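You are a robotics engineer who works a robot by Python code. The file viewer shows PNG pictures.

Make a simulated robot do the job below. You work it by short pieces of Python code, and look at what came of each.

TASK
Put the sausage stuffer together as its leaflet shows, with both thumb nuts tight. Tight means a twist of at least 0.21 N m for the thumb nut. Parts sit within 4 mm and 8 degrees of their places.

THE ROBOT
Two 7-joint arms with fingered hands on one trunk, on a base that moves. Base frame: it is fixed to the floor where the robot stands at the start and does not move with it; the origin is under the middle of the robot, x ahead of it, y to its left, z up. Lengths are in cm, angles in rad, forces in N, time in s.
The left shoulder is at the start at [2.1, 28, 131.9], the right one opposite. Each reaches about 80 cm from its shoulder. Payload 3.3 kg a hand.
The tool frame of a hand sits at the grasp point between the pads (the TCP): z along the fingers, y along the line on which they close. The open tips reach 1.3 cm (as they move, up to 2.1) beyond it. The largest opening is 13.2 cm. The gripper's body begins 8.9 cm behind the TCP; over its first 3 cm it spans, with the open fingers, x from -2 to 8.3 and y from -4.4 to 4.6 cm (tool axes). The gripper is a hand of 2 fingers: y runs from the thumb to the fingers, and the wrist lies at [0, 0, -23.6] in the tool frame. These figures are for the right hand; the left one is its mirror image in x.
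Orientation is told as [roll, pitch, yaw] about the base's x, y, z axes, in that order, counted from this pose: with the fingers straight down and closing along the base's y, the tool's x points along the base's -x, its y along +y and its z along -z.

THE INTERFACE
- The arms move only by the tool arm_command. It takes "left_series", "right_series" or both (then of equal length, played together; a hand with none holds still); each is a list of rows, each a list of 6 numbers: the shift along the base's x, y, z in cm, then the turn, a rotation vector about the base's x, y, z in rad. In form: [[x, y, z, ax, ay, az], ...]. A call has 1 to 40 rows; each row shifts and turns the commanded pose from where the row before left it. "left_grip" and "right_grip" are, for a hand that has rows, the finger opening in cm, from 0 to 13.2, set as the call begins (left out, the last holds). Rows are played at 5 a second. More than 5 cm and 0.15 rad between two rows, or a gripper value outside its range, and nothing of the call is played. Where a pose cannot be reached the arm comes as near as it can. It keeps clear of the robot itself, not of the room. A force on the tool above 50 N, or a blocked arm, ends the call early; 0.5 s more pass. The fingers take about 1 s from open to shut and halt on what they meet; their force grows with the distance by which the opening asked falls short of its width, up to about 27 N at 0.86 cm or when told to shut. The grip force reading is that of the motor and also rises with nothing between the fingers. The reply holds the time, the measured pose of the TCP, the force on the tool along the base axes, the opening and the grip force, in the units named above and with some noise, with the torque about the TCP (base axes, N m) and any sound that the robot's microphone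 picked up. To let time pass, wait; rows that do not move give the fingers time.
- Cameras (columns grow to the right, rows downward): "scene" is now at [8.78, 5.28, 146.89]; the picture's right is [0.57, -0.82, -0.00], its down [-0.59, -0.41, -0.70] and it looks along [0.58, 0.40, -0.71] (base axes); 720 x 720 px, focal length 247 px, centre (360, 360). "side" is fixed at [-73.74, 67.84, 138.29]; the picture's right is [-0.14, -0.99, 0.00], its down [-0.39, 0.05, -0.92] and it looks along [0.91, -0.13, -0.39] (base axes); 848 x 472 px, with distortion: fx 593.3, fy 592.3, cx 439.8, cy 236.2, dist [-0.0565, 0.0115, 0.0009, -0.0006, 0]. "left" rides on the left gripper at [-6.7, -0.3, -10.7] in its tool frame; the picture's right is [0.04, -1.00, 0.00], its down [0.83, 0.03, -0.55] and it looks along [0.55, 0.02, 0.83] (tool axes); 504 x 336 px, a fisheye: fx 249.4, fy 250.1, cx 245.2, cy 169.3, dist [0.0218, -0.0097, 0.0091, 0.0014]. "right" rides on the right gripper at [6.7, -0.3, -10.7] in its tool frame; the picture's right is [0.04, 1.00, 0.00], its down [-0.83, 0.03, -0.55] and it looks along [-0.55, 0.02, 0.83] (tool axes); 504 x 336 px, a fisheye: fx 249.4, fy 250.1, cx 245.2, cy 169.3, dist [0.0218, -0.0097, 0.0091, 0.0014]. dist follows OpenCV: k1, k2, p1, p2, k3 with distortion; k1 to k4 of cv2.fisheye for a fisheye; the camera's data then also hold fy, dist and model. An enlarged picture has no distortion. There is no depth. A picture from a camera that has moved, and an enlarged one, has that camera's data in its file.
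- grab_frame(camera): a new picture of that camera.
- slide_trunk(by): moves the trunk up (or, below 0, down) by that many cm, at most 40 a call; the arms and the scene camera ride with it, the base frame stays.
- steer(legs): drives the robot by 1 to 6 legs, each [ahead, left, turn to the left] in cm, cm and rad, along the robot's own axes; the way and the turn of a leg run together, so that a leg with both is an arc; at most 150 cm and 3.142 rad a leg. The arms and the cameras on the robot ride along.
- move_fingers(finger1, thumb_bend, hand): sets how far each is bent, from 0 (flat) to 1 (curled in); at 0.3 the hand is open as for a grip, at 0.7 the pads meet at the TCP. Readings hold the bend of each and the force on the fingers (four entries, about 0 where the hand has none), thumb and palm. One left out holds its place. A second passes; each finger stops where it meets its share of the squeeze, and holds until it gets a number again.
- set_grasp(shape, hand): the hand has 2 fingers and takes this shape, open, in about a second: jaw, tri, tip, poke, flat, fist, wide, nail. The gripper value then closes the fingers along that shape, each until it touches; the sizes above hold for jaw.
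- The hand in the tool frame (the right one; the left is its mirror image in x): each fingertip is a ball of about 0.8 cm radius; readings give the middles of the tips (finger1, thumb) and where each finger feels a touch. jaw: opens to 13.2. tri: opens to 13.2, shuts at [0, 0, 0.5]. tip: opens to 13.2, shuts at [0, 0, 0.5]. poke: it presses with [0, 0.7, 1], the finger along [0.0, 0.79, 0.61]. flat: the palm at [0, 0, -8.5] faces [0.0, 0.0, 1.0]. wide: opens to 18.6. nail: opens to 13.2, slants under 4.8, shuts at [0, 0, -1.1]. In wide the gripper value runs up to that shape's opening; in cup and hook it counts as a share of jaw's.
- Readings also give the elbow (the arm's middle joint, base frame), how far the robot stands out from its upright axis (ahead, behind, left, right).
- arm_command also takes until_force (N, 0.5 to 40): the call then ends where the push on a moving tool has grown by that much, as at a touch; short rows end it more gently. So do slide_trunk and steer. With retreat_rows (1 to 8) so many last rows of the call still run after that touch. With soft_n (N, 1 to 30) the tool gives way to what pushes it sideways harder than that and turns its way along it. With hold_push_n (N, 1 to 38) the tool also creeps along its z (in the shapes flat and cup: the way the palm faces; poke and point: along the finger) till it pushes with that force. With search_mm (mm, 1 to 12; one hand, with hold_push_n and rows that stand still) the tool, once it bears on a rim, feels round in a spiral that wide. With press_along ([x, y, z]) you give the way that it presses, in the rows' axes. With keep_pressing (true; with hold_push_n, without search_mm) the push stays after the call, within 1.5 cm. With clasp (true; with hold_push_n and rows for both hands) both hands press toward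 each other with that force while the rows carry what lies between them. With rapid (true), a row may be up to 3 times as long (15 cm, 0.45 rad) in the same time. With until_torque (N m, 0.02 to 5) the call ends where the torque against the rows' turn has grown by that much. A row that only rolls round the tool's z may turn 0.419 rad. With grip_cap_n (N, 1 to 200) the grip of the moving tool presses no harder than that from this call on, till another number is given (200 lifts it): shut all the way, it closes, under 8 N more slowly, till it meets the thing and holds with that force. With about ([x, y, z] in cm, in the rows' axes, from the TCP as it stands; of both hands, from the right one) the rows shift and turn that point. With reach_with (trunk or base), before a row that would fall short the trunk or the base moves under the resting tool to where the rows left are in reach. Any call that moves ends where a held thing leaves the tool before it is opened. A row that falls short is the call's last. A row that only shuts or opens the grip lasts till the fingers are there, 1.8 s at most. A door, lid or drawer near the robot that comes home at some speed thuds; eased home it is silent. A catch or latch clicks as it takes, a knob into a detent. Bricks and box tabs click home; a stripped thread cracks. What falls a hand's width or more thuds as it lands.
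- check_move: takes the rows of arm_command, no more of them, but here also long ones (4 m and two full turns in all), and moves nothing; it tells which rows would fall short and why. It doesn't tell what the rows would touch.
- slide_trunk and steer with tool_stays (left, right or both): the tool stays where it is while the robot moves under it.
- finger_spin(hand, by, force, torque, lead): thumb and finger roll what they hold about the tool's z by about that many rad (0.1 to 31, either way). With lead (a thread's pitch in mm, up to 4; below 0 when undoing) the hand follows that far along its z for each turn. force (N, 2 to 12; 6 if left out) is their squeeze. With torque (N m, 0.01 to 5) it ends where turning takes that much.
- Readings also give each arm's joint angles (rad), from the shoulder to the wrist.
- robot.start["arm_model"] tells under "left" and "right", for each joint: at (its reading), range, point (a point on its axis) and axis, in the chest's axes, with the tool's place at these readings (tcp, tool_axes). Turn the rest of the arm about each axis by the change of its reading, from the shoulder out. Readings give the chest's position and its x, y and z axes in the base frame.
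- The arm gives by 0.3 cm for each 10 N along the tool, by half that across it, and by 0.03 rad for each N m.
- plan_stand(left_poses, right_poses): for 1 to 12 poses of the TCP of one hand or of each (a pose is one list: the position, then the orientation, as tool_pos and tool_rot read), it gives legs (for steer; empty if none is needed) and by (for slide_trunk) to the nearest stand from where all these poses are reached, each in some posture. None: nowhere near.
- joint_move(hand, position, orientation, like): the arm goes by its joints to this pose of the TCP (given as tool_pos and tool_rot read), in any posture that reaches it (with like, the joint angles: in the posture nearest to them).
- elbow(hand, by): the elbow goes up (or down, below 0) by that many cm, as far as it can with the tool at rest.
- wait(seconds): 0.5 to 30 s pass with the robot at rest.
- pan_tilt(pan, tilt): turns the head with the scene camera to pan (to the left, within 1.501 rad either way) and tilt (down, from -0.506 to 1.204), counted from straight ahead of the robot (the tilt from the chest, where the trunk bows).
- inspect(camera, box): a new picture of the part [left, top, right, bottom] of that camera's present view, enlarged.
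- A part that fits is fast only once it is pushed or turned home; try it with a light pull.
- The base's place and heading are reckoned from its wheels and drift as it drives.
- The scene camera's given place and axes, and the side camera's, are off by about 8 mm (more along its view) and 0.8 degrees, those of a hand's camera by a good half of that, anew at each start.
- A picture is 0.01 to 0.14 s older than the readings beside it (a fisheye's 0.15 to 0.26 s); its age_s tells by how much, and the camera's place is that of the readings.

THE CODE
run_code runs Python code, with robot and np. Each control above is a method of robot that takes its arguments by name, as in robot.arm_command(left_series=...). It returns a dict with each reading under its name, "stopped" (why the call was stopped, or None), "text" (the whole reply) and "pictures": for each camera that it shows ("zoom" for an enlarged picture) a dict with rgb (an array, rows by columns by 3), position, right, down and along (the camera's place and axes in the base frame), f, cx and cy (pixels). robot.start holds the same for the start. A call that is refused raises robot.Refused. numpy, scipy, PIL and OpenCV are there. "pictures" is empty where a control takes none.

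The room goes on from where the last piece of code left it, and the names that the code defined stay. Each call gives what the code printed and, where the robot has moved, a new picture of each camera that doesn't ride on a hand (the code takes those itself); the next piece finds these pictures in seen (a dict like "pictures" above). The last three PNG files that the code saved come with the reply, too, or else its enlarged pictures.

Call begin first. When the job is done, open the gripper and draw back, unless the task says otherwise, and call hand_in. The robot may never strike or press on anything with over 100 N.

Request:
begin()

```text
The code runs in /workdir/runs/start0.
t: 0.0
left_tool_pos: [29.08, 32.79, 122.42]
left_tool_rot: [-0.001, 0.002, -0.001]
left_ft_force: [-0.2, -0.2, -0.7]
left_moment: [-0.02, -0.03, 0.02]
left_width: 13.19
left_grasp_force: 0.1
left_shape: jaw
left_bend: [0.3, 0.3]
left_finger forces: [0.0, 0.0, 0.0, 0.1, 0.1, 0.0]
left_fingertips: [[0.01, 7.4, 0.48], [-0.06, -7.54, 0.52]]
left_joint angles: [-0.19, 2.529, 0.55, 2.164, -1.04, 0.827, -1.929]
left_elbow: [9.31, 43.49, 155.85]
right_tool_pos: [28.38, -1.01, 127.54]
right_tool_rot: [-0.001, 0.0, 0.001]
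right_ft_force: [-0.2, -1.2, 0.7]
right_moment: [-0.01, 0.02, 0.0]
right_width: 13.18
right_grasp_force: 0.0
right_shape: jaw
right_bend: [0.3, 0.3]
right_finger forces: [0.1, 0.0, 0.0, 0.1, 0.0, 0.0]
right_fingertips: [[0.02, 7.36, 0.57], [0.03, -7.38, 0.49]]
right_joint angles: [2.648, -0.129, -1.862, 1.539, -1.1, 1.07, 1.775]
right_elbow: [16.31, -21.85, 156.57]
trunk travel left (down, up): [-60.0, 16.1]
robot x, y, heading: [0.22, 0.17, -0.003]
stands out: [38.3, 28.0, 51.1, 33.6]
chest position: [0.45, 0.16, 131.82]
chest axes: [[1.0, 0.0, -0.0074], [0.0, 1.0, -0.0016], [0.0074, 0.0016, 1.0]]
head pan, tilt: [0.607, 0.792]
at 0 s; pictures: scene, side
```

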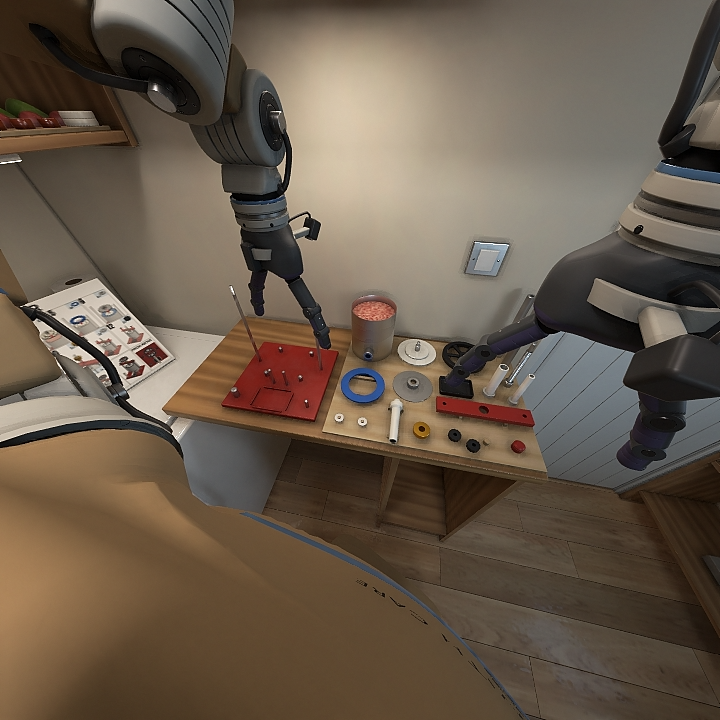

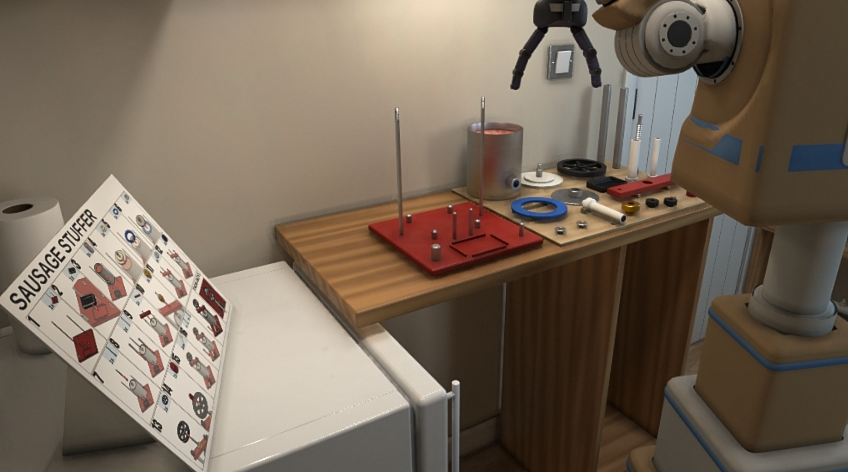

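```python
print(robot.start.keys())
r=robot.inspect(camera='side',box=[0,160,250,472])
r=robot.inspect(camera='scene',box=[320,280,560,480])
r=robot.inspect(camera='scene',box=[10,265,190,405])
print(r['text'])
print(robot.start['arm_model'])
```

```text
dict_keys(['stopped', 'text', 't', 'left_tool_pos', 'left_tool_rot', 'left_ft_force', 'left_moment', 'left_width', 'left_grasp_force', 'left_shape', 'left_bend', 'left_finger forces', 'left_fingertips', 'left_joint angles', 'left_elbow', 'right_tool_pos', 'right_tool_rot', 'right_ft_force', 'right_moment', 'right_width', 'right_grasp_force', 'right_shape', 'right_bend', 'right_finger forces', 'right_fingertips', 'right_joint angles', 'right_elbow', 'trunk travel left (down, up)', 'robot x, y, heading', 'stands out', 'chest position', 'chest axes', 'head pan, tilt', 'pictures', 'arm_model'])
4.00 times; it has an f, cx and cy of its own
{'left': {'at': [-0.18989, 2.52951, 0.55013, 2.16491, -1.03952, 0.82816, -1.92894], 'range': [[-1.15192, 2.96706], [-0.40143, 2.56563], [-2.56563, 2.56563], [0.03491, 2.51327], [-1.46608, 1.46608], [-2.00713, 2.00713], [-3.00197, 3.00197]], 'point': [[1.67, 21.21, 0.13], [1.67, 27.81, 0.14], [3.0, 32.82, 7.17], [8.64, 43.3, 23.96], [23.39, 30.59, 19.37], [28.31, 32.43, 14.63], [28.36, 32.44, 9.13]], 'axis': [[0.0, -1.0, -0.0016], [0.9825, 0.0003, -0.1864], [-0.1525, -0.5734, -0.805], [0.4223, 0.6986, -0.5776], [-0.6265, -0.2356, -0.743], [-0.3508, 0.9364, -0.001], [-0.0091, -0.0023, 1.0]], 'slides': [False, False, False, False, False, False, False], 'tcp': [28.53, 32.48, -9.0], 'tool_axes': [[-1.0, -0.0003, -0.0091], [-0.0003, 1.0, 0.0023], [0.0091, 0.0023, -1.0]]}, 'right': {'at': [2.64732, -0.1295, -1.86174, 1.53868, -1.09991, 1.06971, 1.77587], 'range': [[-1.15192, 2.96706], [-0.40143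, 2.56563], [-2.56563, 2.56563], [0.03491, 2.51327], [-1.46608, 1.46608], [-2.00713, 2.00713], [-3.00197, 3.00197]], 'point': [[1.67, -21.62, 0.06], [1.67, -28.23, 0.05], [5.76, -27.11, 7.69], [15.86, -21.82, 24.82], [21.31, -2.65, 23.06], [27.42, -1.38, 19.72], [27.48, -1.37, 14.22]], 'axis': [[0.0, -1.0, -0.0016], [0.8814, 0.0008, -0.4723], [0.4683, 0.1277, 0.8743], [-0.8619, 0.2837, 0.4203], [0.4618, 0.0971, 0.8816], [-0.2045, 0.9789, -0.0007], [0.0096, 0.0013, -1.0]], 'slides': [False, False, False, False, False, False, False], 'tcp': [27.65, -1.35, -3.91], 'tool_axes': [[-1.0, -0.0009, -0.0096], [-0.0009, 1.0, 0.0013], [0.0096, 0.0013, -1.0]]}}
at 0 s; pictures: 002_zoom.png, 003_zoom.png, 004_zoom.png
```

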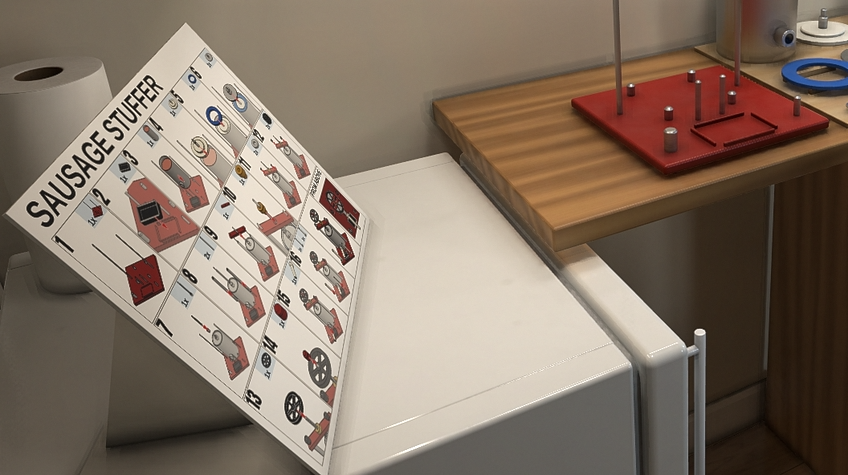

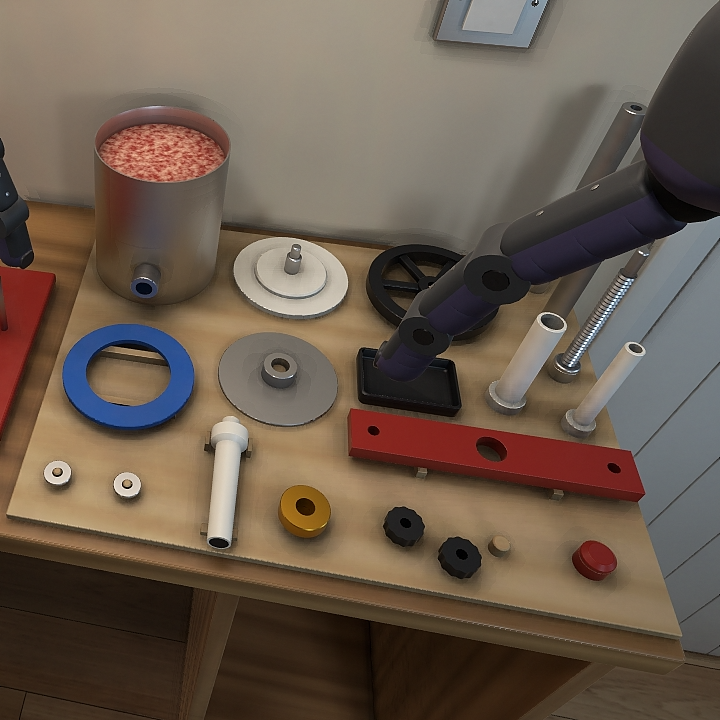

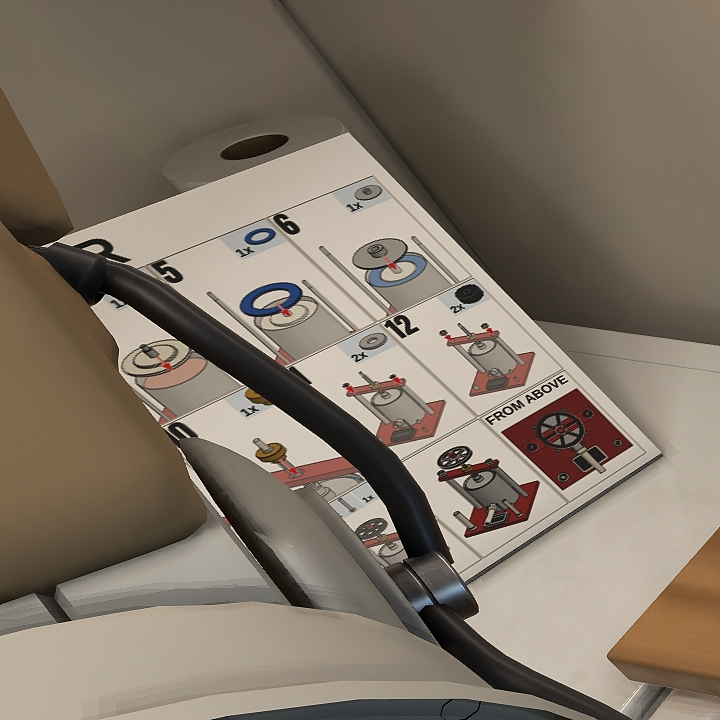

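```python
import cv2, os, json, time
from PIL import Image
from scipy.spatial.transform import Rotation as Rot
np.set_printoptions(precision=2,suppress=True,linewidth=160)
print({k:(v if k!='rgb' else v.shape) for k,v in seen['side'].items()} if 'seen' in globals() and seen else None)
P0=robot.start['pictures']
for c in P0: print(c,{k:(v if k!='rgb' else v.shape) for k,v in P0[c].items()})
def ray(p,u,v):
    f=p['f']; fy=p.get('fy',f)
    K=np.array([[f,0,p['cx']],[0,fy,p['cy']],[0,0,1.]])
    d=p.get('dist'); m=p.get('model')
    if d is not None and len(d)>0:
        pts=np.array([[[u,v]]],float)
        if len(d)==4: x,y=cv2.fisheye.undistortPoints(pts,K,np.array(d,float))[0,0]
        else: x,y=cv2.undistortPoints(pts,K,np.array(d,float))[0,0]
    else: x,y=(u-p['cx'])/f,(v-p['cy'])/fy
    r=np.array(p['right'])*x+np.array(p['down'])*y+np.array(p['along'])
    return np.array(p['position'],float), r/np.linalg.norm(r)
def onz(p,u,v,z):
    o,r=ray(p,u,v); return o+r*(z-o[2])/r[2]
def tri(*obs):
    A=np.zeros((3,3));b=np.zeros(3);rs=[]
    for p,u,v in obs:
        o,r=ray(p,u,v);M=np.eye(3)-np.outer(r,r);A+=M;b+=M@o;rs.append((o,M))
    x=np.linalg.solve(A,b)
    return x,[round(float(np.linalg.norm(M@(x-o))),2) for o,M in rs]
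def proj(p,X):
    X=np.atleast_2d(np.array(X,float))-np.array(p['position'])
    c=np.stack([X@np.array(p['right']),X@np.array(p['down']),X@np.array(p['along'])],1)
    f=p['f']; fy=p.get('fy',f)
    K=np.array([[f,0,p['cx']],[0,fy,p['cy']],[0,0,1.]])
    d=p.get('dist')
    if d is not None and len(d)==4: o=cv2.fisheye.projectPoints(c[None],np.zeros(3),np.zeros(3),K,np.array(d,float))[0][0]
    elif d is not None and len(d)>4: o=cv2.projectPoints(c,np.zeros(3),np.zeros(3),K,np.array(d,float))[0][:,0]
    else: o=np.stack([c[:,0]/c[:,2]*f+p['cx'],c[:,1]/c[:,2]*fy+p['cy']],1)
    return o
S=P0['scene'];D=P0['side']
print('base corner front-left',tri((S,222,404),(D,434,273)))
print('base corner front-right',tri((S,315,419),(D,542,240)))
print('base corner back-left',tri((S,264,343),(D,370,225)))
print('rod top L',tri((S,231,286),(D,397,108)))
print('counter corner FL',tri((S,163,410),(D,356,315)))
print('counter corner BL',tri((S,244,317),(D,275,226)))
print('leaflet TR',tri((S,97,278),(D,112,175)))
print('leaflet BR',tri((S,175,359),(D,232,302)))
print('blue ring',tri((S,362,385),(D,539,207)))
print('can top',tri((S,373,308),(D,495,129)))
print('gold',tri((S,422,429),(D,631,206)))
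```

```text
{'position': array([-73.74,  67.84, 138.29]), 'right': array([-0.14, -0.99,  0.  ]), 'down': array([-0.39,  0.05, -0.92]), 'along': array([ 0.91, -0.13, -0.39]), 'f': 593.3, 'cx': 439.8, 'cy': 236.2, 'fy': 592.3, 'dist': array([-0.06,  0.01,  0.  , -0.  ,  0.  ]), 'model': 'radial', 'age_s': 0.062, 'rgb': (472, 848, 3)}
scene {'position': array([  8.78,   5.28, 146.89]), 'right': array([ 0.57, -0.82, -0.  ]), 'down': array([-0.59, -0.41, -0.7 ]), 'along': array([ 0.58,  0.4 , -0.71]), 'f': 247.3, 'cx': 360.0, 'cy': 360.0, 'age_s': 0.033, 'rgb': (720, 720, 3)}
right {'position': array([ 21.56,  -1.31, 138.47]), 'right': array([-0.04,  1.  , -0.  ]), 'down': array([0.83, 0.03, 0.55]), 'along': array([ 0.55,  0.02, -0.83]), 'f': 249.4, 'cx': 245.2, 'cy': 169.3, 'fy': 250.1, 'dist': array([ 0.02, -0.01,  0.01,  0.  ]), 'model': 'fisheye', 'age_s': 0.173, 'rgb': (336, 504, 3)}
left {'position': array([ 35.92,  32.65, 132.92]), 'right': array([-0.04, -1.  , -0.  ]), 'down': array([-0.83,  0.03,  0.55]), 'along': array([-0.55,  0.02, -0.83]), 'f': 249.4, 'cx': 245.2, 'cy': 169.3, 'fy': 250.1, 'dist': array([ 0.02, -0.01,  0.01,  0.  ]), 'model': 'fisheye', 'age_s': 0.242, 'rgb': (336, 504, 3)}
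side {'position': array([-73.74,  67.84, 138.29]), 'right': array([-0.14, -0.99,  0.  ]), 'down': array([-0.39,  0.05, -0.92]), 'along': array([ 0.91, -0.13, -0.39]), 'f': 593.3, 'cx': 439.8, 'cy': 236.2, 'fy': 592.3, 'dist': array([-0.06,  0.01,  0.  , -0.  ,  0.  ]), 'model': 'radial', 'age_s': 0.062, 'rgb': (472, 848, 3)}
base corner front-left (array([18.58, 56.48, 91.64]), [0.45, 0.45])
base corner front-right (array([29.45, 33.46, 91.63]), [0.17, 0.17])
base corner back-left (array([41.21, 66.74, 91.92]), [0.12, 0.12])
rod top L (array([ 35.27,  60.83, 117.23]), [0.15, 0.15])
counter corner FL (array([ 8.86, 70.02, 89.71]), [0.14, 0.14])
counter corner BL (array([47.89, 87.03, 90.15]), [0.14, 0.14])
leaflet TR (array([ 20.48, 107.  , 111.52]), [0.56, 0.56])
leaflet BR (array([21.63, 91.83, 86.35]), [0.04, 0.04])
blue ring (array([44.68, 29.52, 92.69]), [0.06, 0.06])
can top (array([ 60.19,  36.45, 106.81]), [0.08, 0.08])
gold (array([41.25,  9.8 , 93.32]), [0.26, 0.26])
at 0 s; pictures: none, as the robot has not moved
```

```python
R0=np.diag([-1.,1,-1])
ST={}
def upd(r):
    for k,v in r.items():
        if k not in('pictures',): ST[k]=v
    return r
upd(robot.start)
def rpy2R(rpy): return Rot.from_euler('xyz',rpy).as_matrix()@R0
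def R2rpy(R): return Rot.from_matrix(R@R0.T).as_euler('xyz')
def pose(h): return np.array(ST[h+'_tool_pos'],float), rpy2R(ST[h+'_tool_rot'])
def brief(h,r=None):
    r=r or ST
    print(h,'t',r['t'],'pos',np.array(r[h+'_tool_pos']),'rot',np.round(r[h+'_tool_rot'],3).tolist(),'F',r[h+'_ft_force'],'M',r[h+'_moment'],'w',r[h+'_width'],'gf',r[h+'_grasp_force'],'stop:',r.get('stopped'))
def rows_to(h,pos=None,R=None,step=3.0,astep=0.12,n=None):
    p,Rc=pose(h)
    d=np.zeros(3) if pos is None else np.array(pos,float)-p
    w=np.zeros(3) if R is None else Rot.from_matrix(R@Rc.T).as_rotvec()
    if n is None: n=max(1,int(np.ceil(np.linalg.norm(d)/step)),int(np.ceil(np.linalg.norm(w)/astep)))
    return [list(map(float,np.r_[d,w]/n))]*n
def cmd(h,rows,grip=None,**kw):
    a={h+'_series':[list(map(float,x)) for x in rows]}
    if grip is not None: a[h+'_grip']=float(grip)
    return upd(robot.arm_command(**a,**kw))
def goto(h,pos=None,R=None,grip=None,step=3.0,astep=0.12,quiet=False,**kw):
    rows=rows_to(h,pos,R,step,astep)
    while rows:
        r=cmd(h,rows[:40],grip,**kw); rows=rows[40:]
        if r['stopped']: break
    if not quiet: brief(h,r)
    return r
def chk(h,pos=None,R=None):
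    r=robot.check_move(**{h+'_series':rows_to(h,pos,R)[:40]}); print(r['text']); return r
def save(p,name,scale=1):
    im=Image.fromarray(p['rgb'] if isinstance(p,dict) else p)
    if scale!=1: im=im.resize((int(im.width*scale),int(im.height*scale)),Image.LANCZOS)
    im.save(name)
def grab(c): return robot.grab_frame(camera=c)['pictures'][c]
def zoom(c,box): return robot.inspect(camera=c,box=[int(round(b)) for b in box])['pictures']['zoom']
r=upd(robot.slide_trunk(by=10)); print(r['text'])
chk('left',[22,50,132],rpy2R([0.9,0,0]))
```

```text
t: 1.8
left_tool_pos: [29.24, 32.87, 132.31]
left_tool_rot: [-0.003, 0.003, -0.001]
left_ft_force: [0.9, -0.1, 0.2]
left_moment: [-0.01, -0.01, 0.0]
left_width: 13.19
left_grasp_force: 0.0
left_shape: jaw
left_bend: [0.3, 0.3]
left_finger forces: [0.0, 0.1, 0.0, 0.0, 0.0, 0.1]
left_fingertips: [[0.01, 7.4, 0.48], [-0.06, -7.54, 0.52]]
left_joint angles: [-0.176, 2.559, 0.504, 2.164, -0.986, 0.834, -1.922]
left_elbow: [8.63, 42.67, 165.97]
right_tool_pos: [28.41, -0.89, 137.5]
right_tool_rot: [-0.003, 0.002, 0.001]
right_ft_force: [0.0, 0.1, 0.1]
right_moment: [0.03, -0.03, -0.01]
right_width: 13.18
right_grasp_force: 0.1
right_shape: jaw
right_bend: [0.3, 0.3]
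right_finger forces: [0.1, 0.0, 0.1, 0.0, 0.0, 0.1]
right_fingertips: [[0.02, 7.36, 0.57], [0.03, -7.38, 0.49]]
right_joint angles: [2.499, -0.148, -1.665, 1.433, -1.468, 0.939, 1.585]
right_elbow: [19.34, -21.0, 164.26]
trunk travel left (down, up): [-70.0, 6.1]
robot x, y, heading: [0.22, 0.17, -0.003]
stands out: [38.4, 28.0, 50.4, 33.7]
chest position: [0.47, 0.16, 141.82]
chest axes: [[1.0, 0.0, -0.0035], [0.0, 1.0, -0.0016], [0.0035, 0.0016, 1.0]]
head pan, tilt: [0.607, 0.792]
left hand would fall short: row 5, 6, 7, 8 (row 5: joint 2, 5 at its end (1 is at the shoulder); short by 1.7 cm and 0.087 rad; the last pose is in reach with the trunk moved by -40.0 cm; with reach_with the robot looks for a place from which the rows are in reach)
left fingertips at the last pose, as now bent (base frame): [[21.9, 54.8, 137.7], [21.9, 45.6, 126.0]]
at 2 s; pictures: scene, side
```

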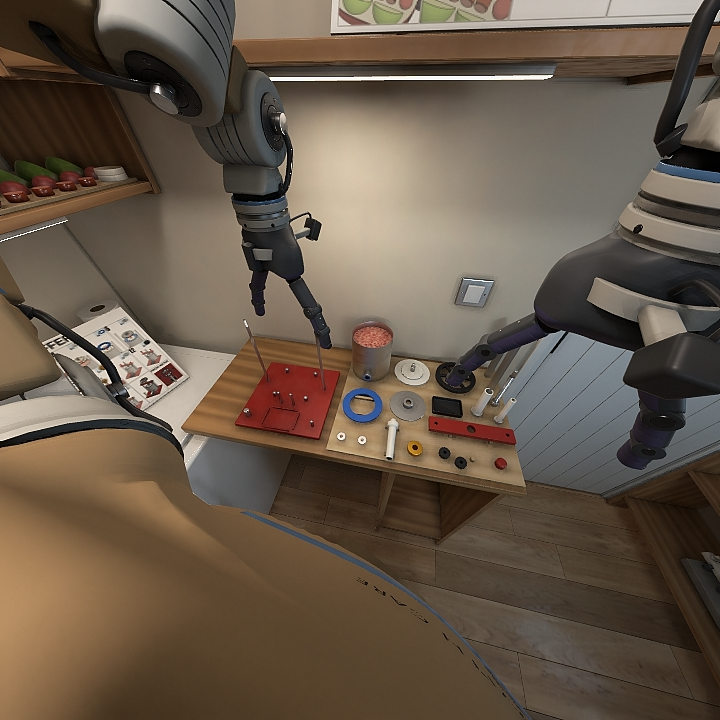

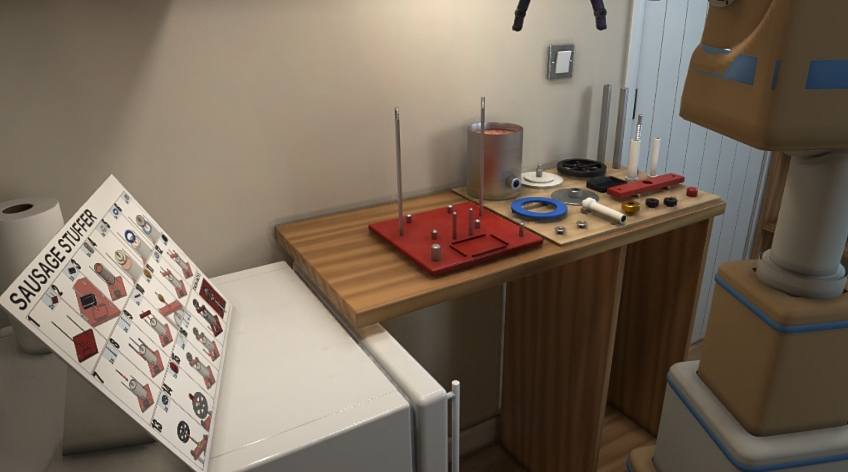

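```python
S1=seen['scene']
print(onz(S,163,410,90),onz(S,548,478,90),onz(S1,182,428,90),onz(S1,526,492,90))
r=upd(robot.steer(legs=[[0,0,0.42]])); print(r['text'])
r=upd(robot.pan_tilt(pan=1.1,tilt=0.55))
```

```text
[ 8.92 69.89 90.  ] [ 48.35 -17.47  90.  ] [ 8.94 70.11 90.  ] [ 48.34 -17.38  90.  ]
t: 3.5
left_tool_pos: [13.24, 41.98, 132.24]
left_tool_rot: [-0.003, 0.002, 0.422]
left_ft_force: [0.4, -0.2, 0.1]
left_moment: [-0.03, 0.03, -0.02]
left_width: 13.19
left_grasp_force: 0.1
left_shape: jaw
left_bend: [0.3, 0.3]
left_finger forces: [0.0, 0.1, 0.0, 0.1, 0.0, 0.0]
left_fingertips: [[0.01, 7.4, 0.48], [-0.06, -7.54, 0.52]]
left_joint angles: [-0.176, 2.56, 0.506, 2.162, -0.986, 0.838, -1.922]
left_elbow: [-9.64, 42.56, 165.84]
right_tool_pos: [26.4, 10.74, 137.61]
right_tool_rot: [-0.002, 0.002, 0.421]
right_ft_force: [0.1, -0.2, -0.2]
right_moment: [-0.01, -0.01, -0.02]
right_width: 13.18
right_grasp_force: 0.0
right_shape: jaw
right_bend: [0.3, 0.3]
right_finger forces: [0.0, 0.1, 0.0, 0.0, 0.0, 0.0]
right_fingertips: [[0.02, 7.36, 0.57], [0.03, -7.38, 0.49]]
right_joint angles: [2.499, -0.147, -1.667, 1.433, -1.468, 0.941, 1.581]
right_elbow: [26.41, -11.26, 164.32]
trunk travel left (down, up): [-70.0, 6.1]
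robot x, y, heading: [0.39, 0.4, 0.429]
stands out: [38.4, 29.6, 50.3, 33.7]
chest position: [0.29, 0.24, 141.8]
chest axes: [[0.9121, 0.4099, -0.0033], [-0.4099, 0.9121, -0.0013], [0.0025, 0.0026, 1.0]]
head pan, tilt: [0.607, 0.792]
at 5 s; pictures: scene, side
```

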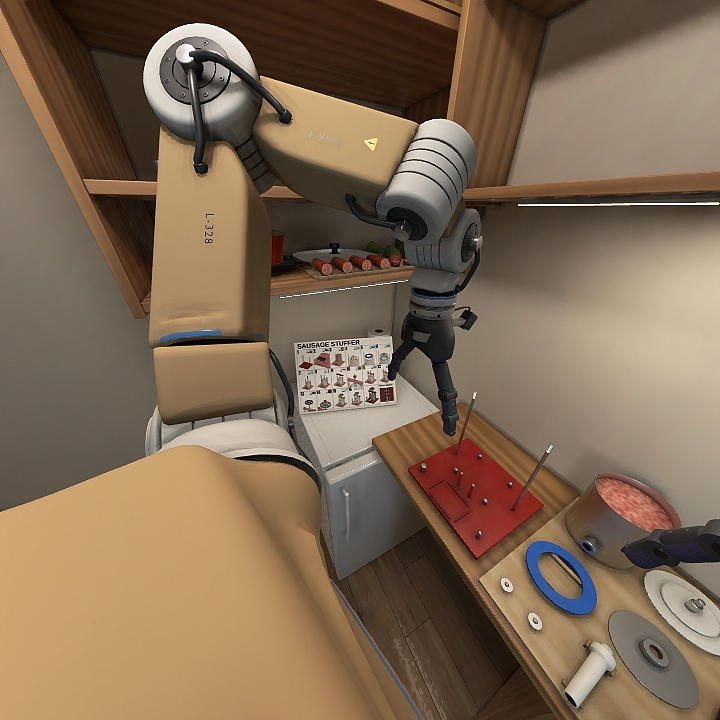

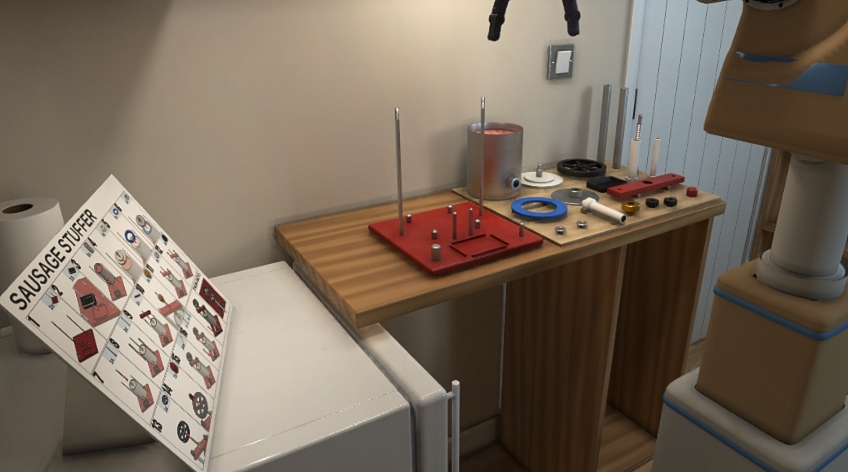

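```python
S2=seen['scene']
z=zoom('scene',[288,318,403,433]); save(z,'leaf.png',2)
```

```text
at 5 s; pictures: leaf.png
```

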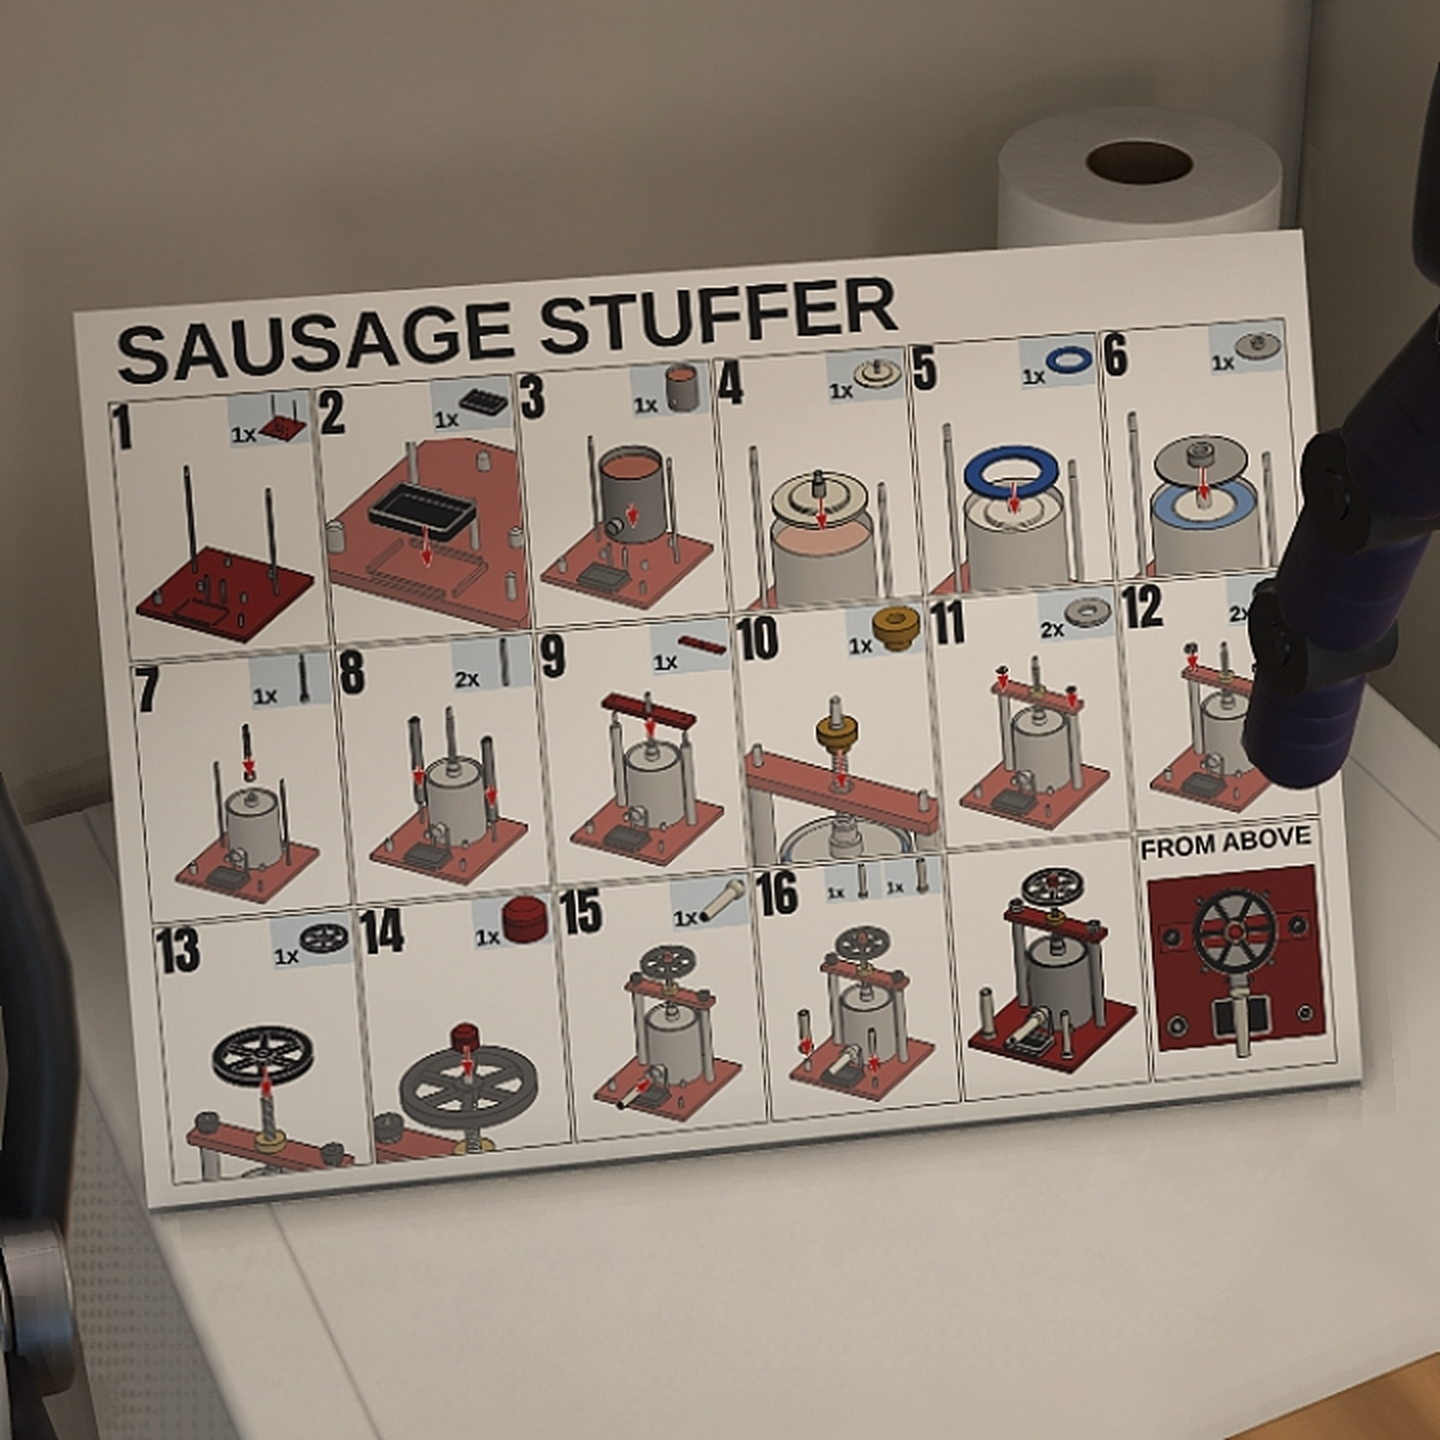

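```python
D=grab('side')
zs=[]
for bx in [(-10,170,131,249),(60,170,201,249),(-10,235,131,314),(100,235,241,314),(-10,300,131,379),(100,300,241,379),(60,365,201,444),(100,365,241,444),(100,393,241,472),(40,235,181,314),(40,300,181,379)]:
    bx=list(bx)
    if bx[0]<0: bx[2]-=bx[0]; bx[0]=0
    zs.append(zoom('side',bx))
zf=zoom('side',[0,160,250,472])
# corners by zf pixel
cs=[(5,215),(188,22),(369,222),(326,478)]
TR=np.array([20.48,107.0,111.52]);BR=np.array([21.63,91.83,86.35])
z2=z
TL=tri((z2,37,156),(zf,5,215));TRr=tri((z2,651,115),(zf,188,22));BRr=tri((z2,681,541),(zf,369,222));BL=tri((z2,75,604),(zf,326,478))
print(TL,TRr,BRr,BL)
W,H=2400,1680
dst=np.float32([[0,0],[W,0],[W,H],[0,H]])
rays=[ray(zf,*c)[1]*100+np.array(zf['position']) for c in cs]
acc=np.zeros((H,W,3));wt=np.zeros((H,W,1))
for q in zs:
    src=np.float32(proj(q,rays)); Hm=cv2.getPerspectiveTransform(src,dst)
    m=np.zeros(q['rgb'].shape[:2],np.float32); m[3:-3,3:-3]=1
    mm=cv2.warpPerspective(m,Hm,(W,H))[...,None]
    acc+=cv2.warpPerspective(q['rgb'],Hm,(W,H),flags=cv2.INTER_CUBIC)*mm; wt+=mm
LF=(acc/np.maximum(wt,1e-3)).clip(0,255).astype(np.uint8)
save(LF[150:1150,:1250],'l1.png');save(LF[150:1150,1150:],'l2.png');save(LF[1050:,:],'l3.png',0.8)
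```

```text
(array([-21.06, 102.83, 111.37]), [0.18, 0.18]) (array([ 20.48, 106.72, 111.35]), [0.19, 0.19]) (array([21.96, 92.16, 85.23]), [0.19, 0.19]) (array([-19.49,  87.78,  85.83]), [0.01, 0.01])
at 5 s; pictures: l1.png, l2.png, l3.png
```

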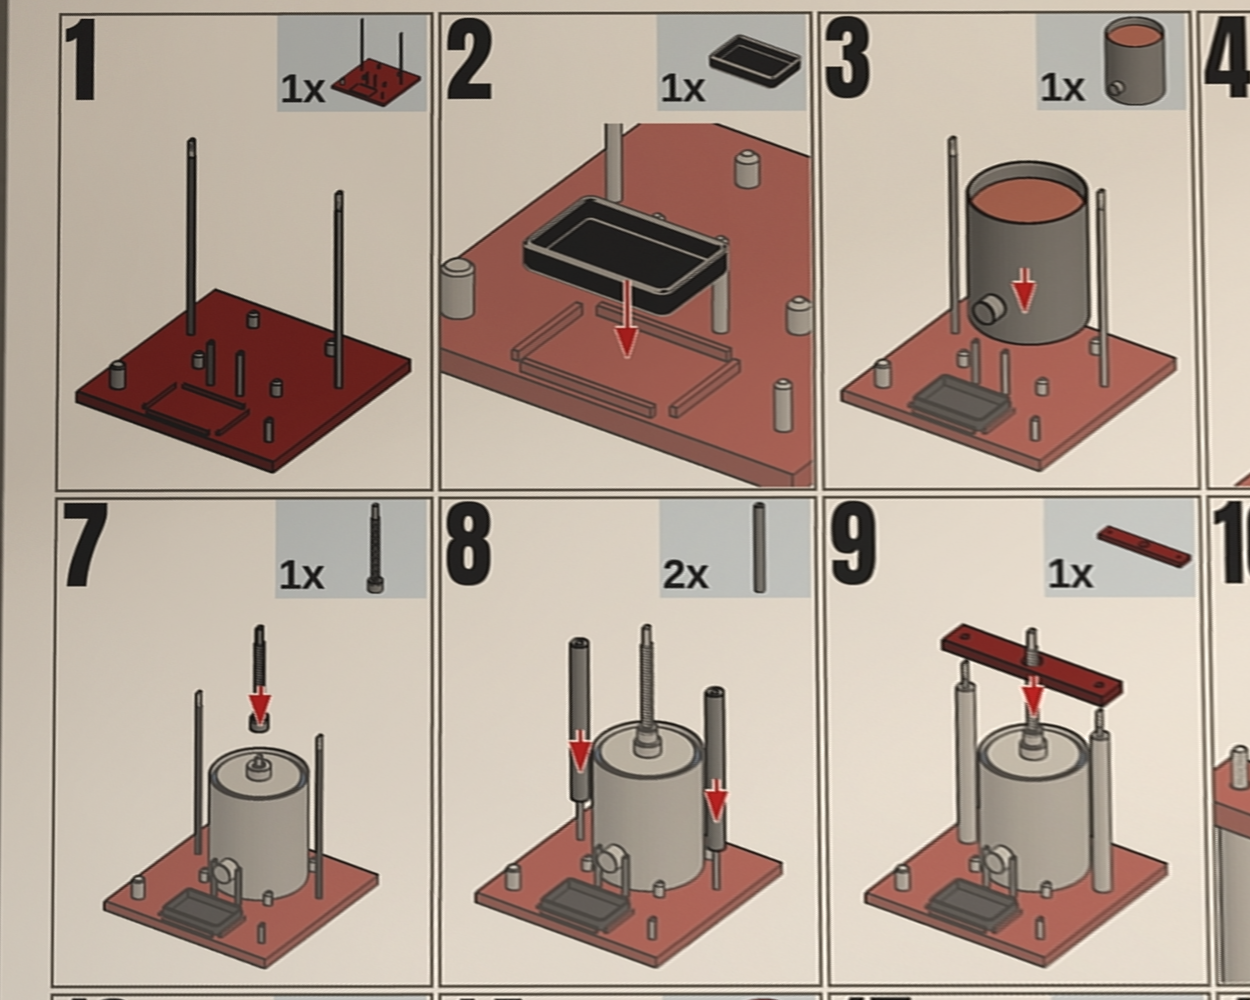

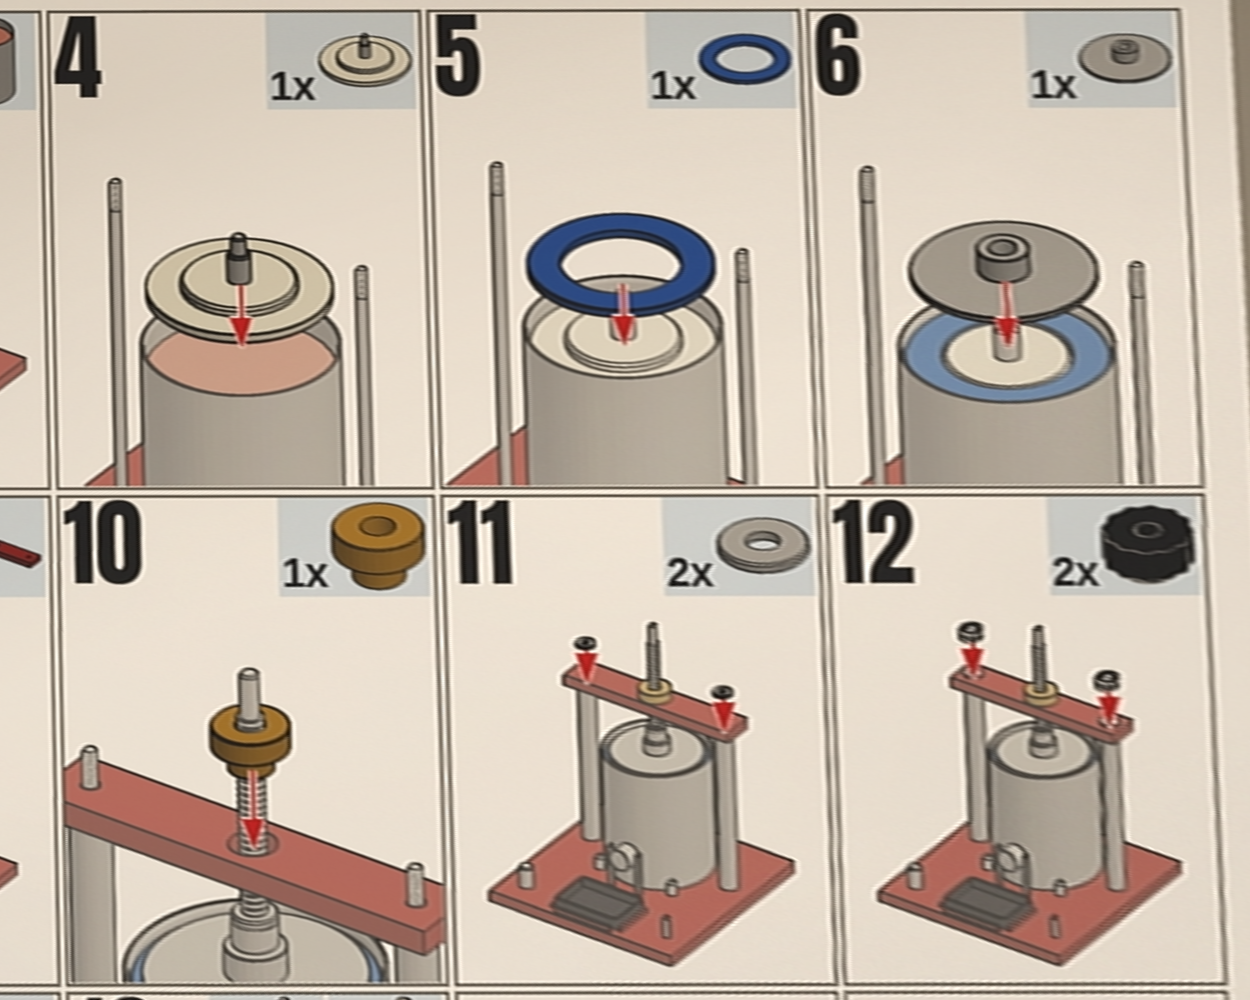

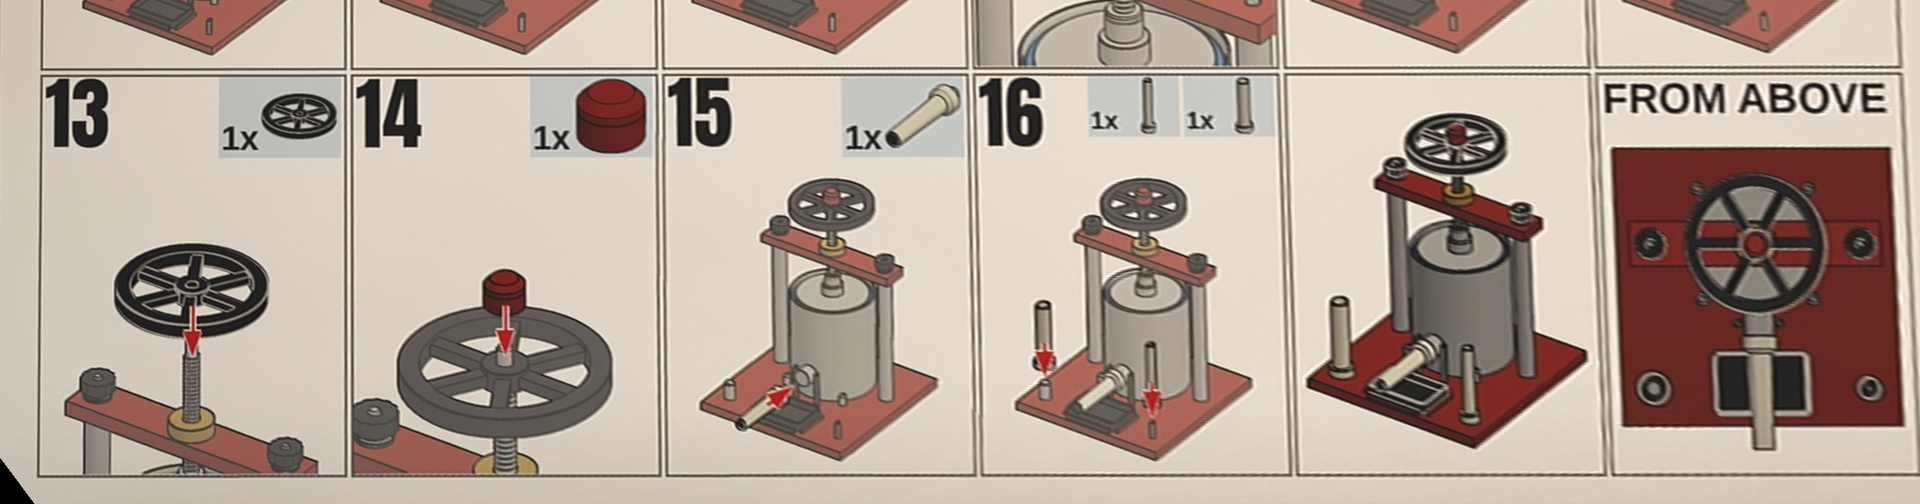

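```python
r=upd(robot.pan_tilt(pan=0.0,tilt=0.55))
S3=grab('scene');save(S3,'s3.png',1.5)
print({k:v for k,v in S3.items() if k!='rgb'})
```

```text
{'position': array([ 10.22,   4.85, 159.15]), 'right': array([ 0.41, -0.91,  0.  ]), 'down': array([-0.48, -0.22, -0.85]), 'along': array([ 0.78,  0.35, -0.52]), 'f': 247.3, 'cx': 360.0, 'cy': 360.0, 'age_s': 0.02}
at 7 s; pictures: scene, side, s3.png
```

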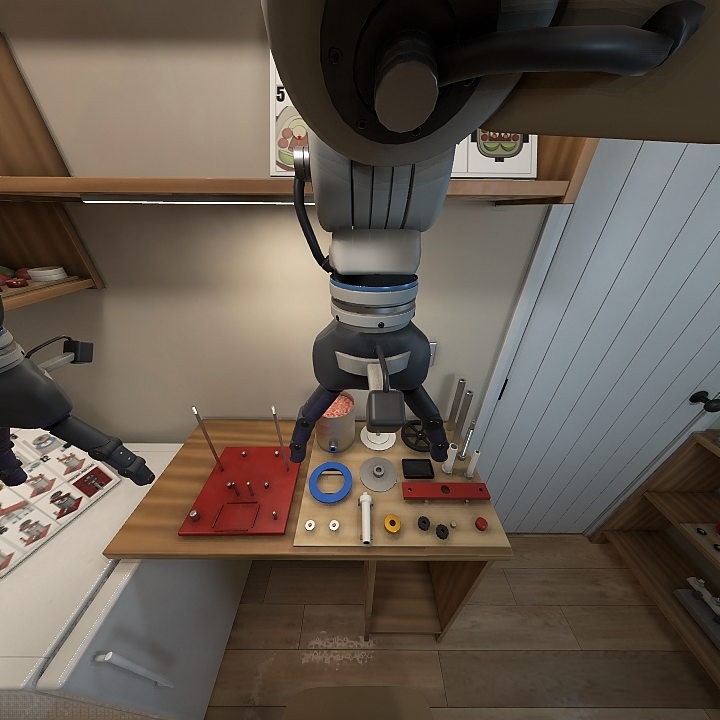

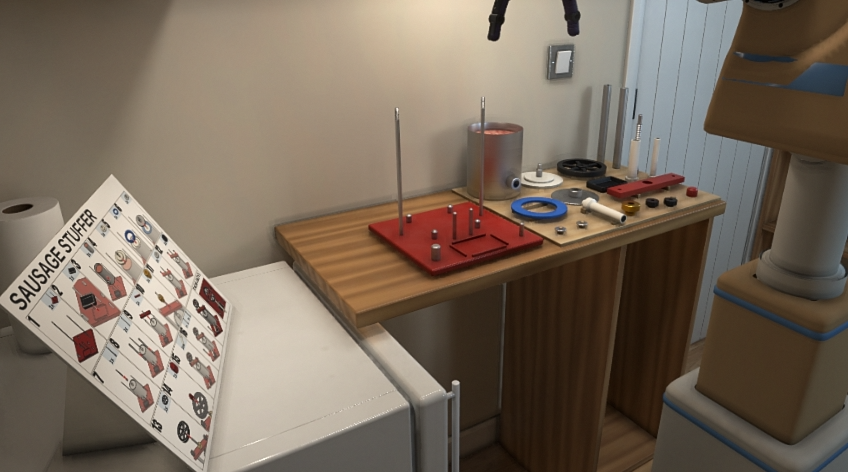

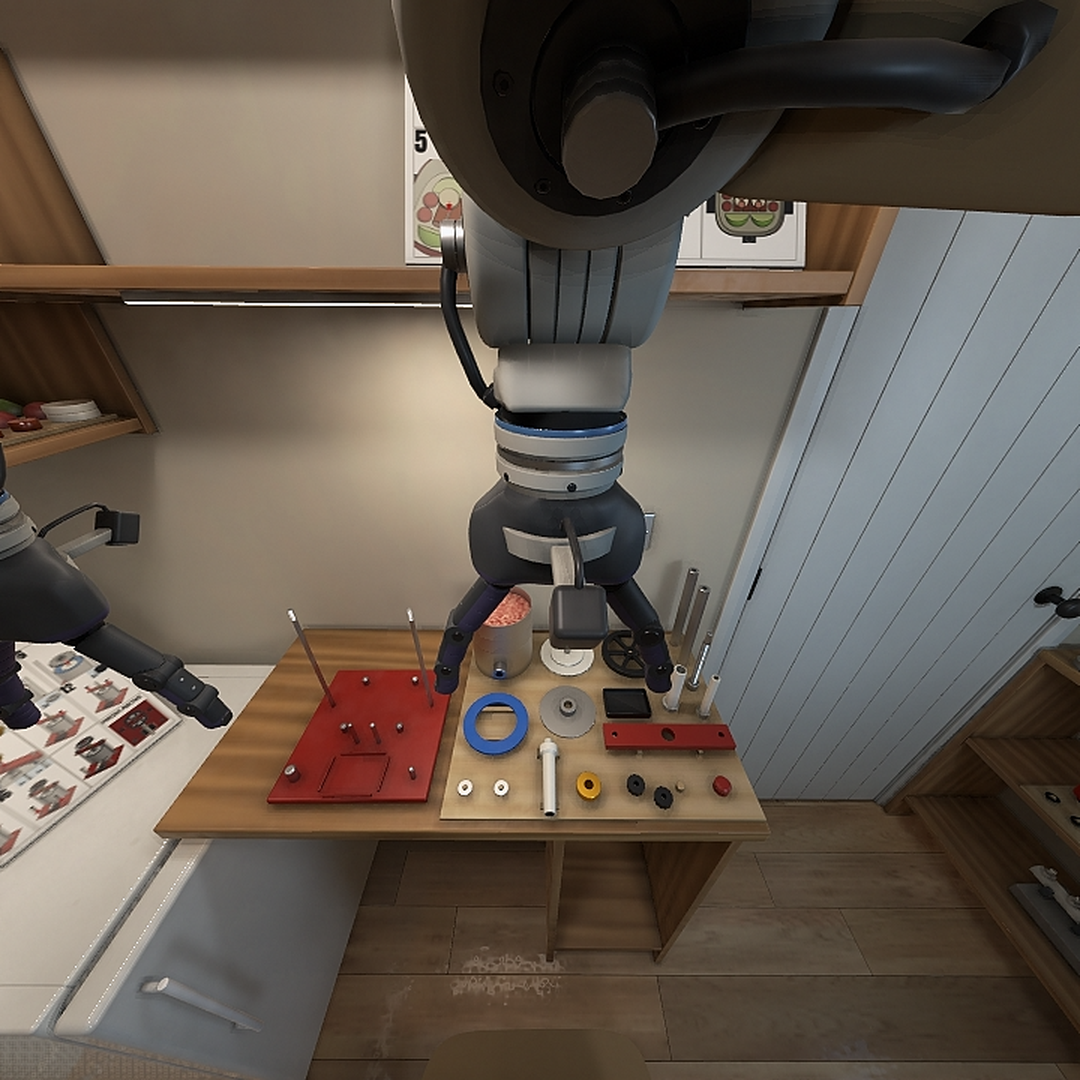

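```python
TH=0.424
RW=Rot.from_euler('z',TH).as_matrix()   # W->base
toW=lambda X:np.array(X,float)@RW
toB=lambda X:np.array(X,float)@RW.T
def uzline(a,b):
    (o1,r1),(o2,r2)=a,b
    o1,r1,o2,r2=[toW(x)[[0,2]] for x in(o1,r1,o2,r2)]
    t=np.linalg.solve(np.c_[r1,-r2],o2-o1); return o1+r1*t[0]
print('shelf front bottom',uzline(ray(S3,200,193),ray(S2,600,196)),uzline(ray(S3,200,193),ray(S,400,0)))
o,r_=ray(S3,200,205); o=toW(o);r_=toW(r_); print('shelf back',o+r_*(80-o[0])/r_[0])
for u in (55,58,60,62,65):
    o,r_=ray(S3,200,193); o=toW(o);r_=toW(r_); o2,r2=ray(S1,400,62);o2=toW(o2);r2=toW(r2); print(u,o+r_*(u-o[0])/r_[0],o2+r2*(u-o2[0])/r2[0])
for n,(u,v),zz in [('FL',(103,555),90),('FR',(513,556),90),('BL',(199,419),90),('baseFL',(179,532),91.5),('baseFR',(286,532),91.5),('baseBL',(225,447),91.5),('ring',(330,482),92),('plate',(378,474),91),('piston',(378,437),91),('tray',(418,468),92),('barL',(402,489),93),('barR',(490,490),93),('w1',(310,525),92),('w2',(335,525),92),('gold',(392,523),93),('n1',(424,523),93),('n2',(443,531),93),('cap',(481,523),93)]:
    print(n,toW(onz(S3,u,v,zz)))
print('sleeve tops',toW(tri((S3,462,380),(D,607,86))[0]),toW(tri((S3,469,393),(D,624,89))[0]))
print('rod tops',toW(tri((S3,194,408),(D,397,108))[0]),toW(tri((S3,273,407),(D,483,98))[0]))
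print('spindle top',toW(tri((S3,473,423),(D,640,115))[0]))
print('noz tops',toW(tri((S3,454,446),(D,636,140))[0]),toW(tri((S3,477,452),(D,657,138))[0]))
```

```text
shelf front bottom [ 22.04 159.6 ] [101.25 162.88]
shelf back [ 80.    37.66 159.66]
55 [ 55.    23.53 160.96] [ 55.     4.83 160.56]
58 [ 58.    25.13 161.09] [ 58.     5.07 160.81]
60 [ 60.    26.2  161.17] [ 60.     5.23 160.97]
62 [ 62.    27.26 161.25] [ 62.     5.39 161.14]
65 [ 65.    28.87 161.38] [ 65.     5.63 161.39]
FL [36.78 60.07 90.  ]
FR [ 36.41 -35.66  90.  ]
BL [80.46 61.76 90.  ]
baseFL [40.91 44.34 91.5 ]
baseFR [40.87 18.16 91.5 ]
baseBL [66.18 44.77 91.5 ]
ring [53.51  8.63 92.  ]
plate [56.67 -5.41 91.  ]
piston [70.77 -6.32 91.  ]
tray [ 57.97 -17.59  92.  ]
barL [ 50.81 -11.59  93.  ]
barR [ 50.49 -35.8   93.  ]
w1 [42.2  12.46 92.  ]
w2 [42.19  6.25 92.  ]
gold [42.16 -7.85 93.  ]
n1 [ 42.14 -15.74  93.  ]
n2 [ 40.36 -19.92  93.  ]
cap [ 42.12 -29.8   93.  ]
sleeve tops [ 74.01 -32.15 113.02] [ 67.7  -31.89 113.07]
rod tops [ 57.09  40.92 117.11] [ 57.22  21.47 117.17]
spindle top [ 61.54 -32.02 107.27]
noz tops [ 57.42 -26.38 102.37] [ 55.32 -31.86 102.6 ]
at 7 s; pictures: none, as the robot has not moved
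```

```python
L=grab('left');Rr=grab('right');save(L,'l.png',2);save(Rr,'r.png',2)
r=upd(robot.pan_tilt(pan=-0.9,tilt=1.1))
```

```text
at 8 s; pictures: scene, side, l.png, r.png
```

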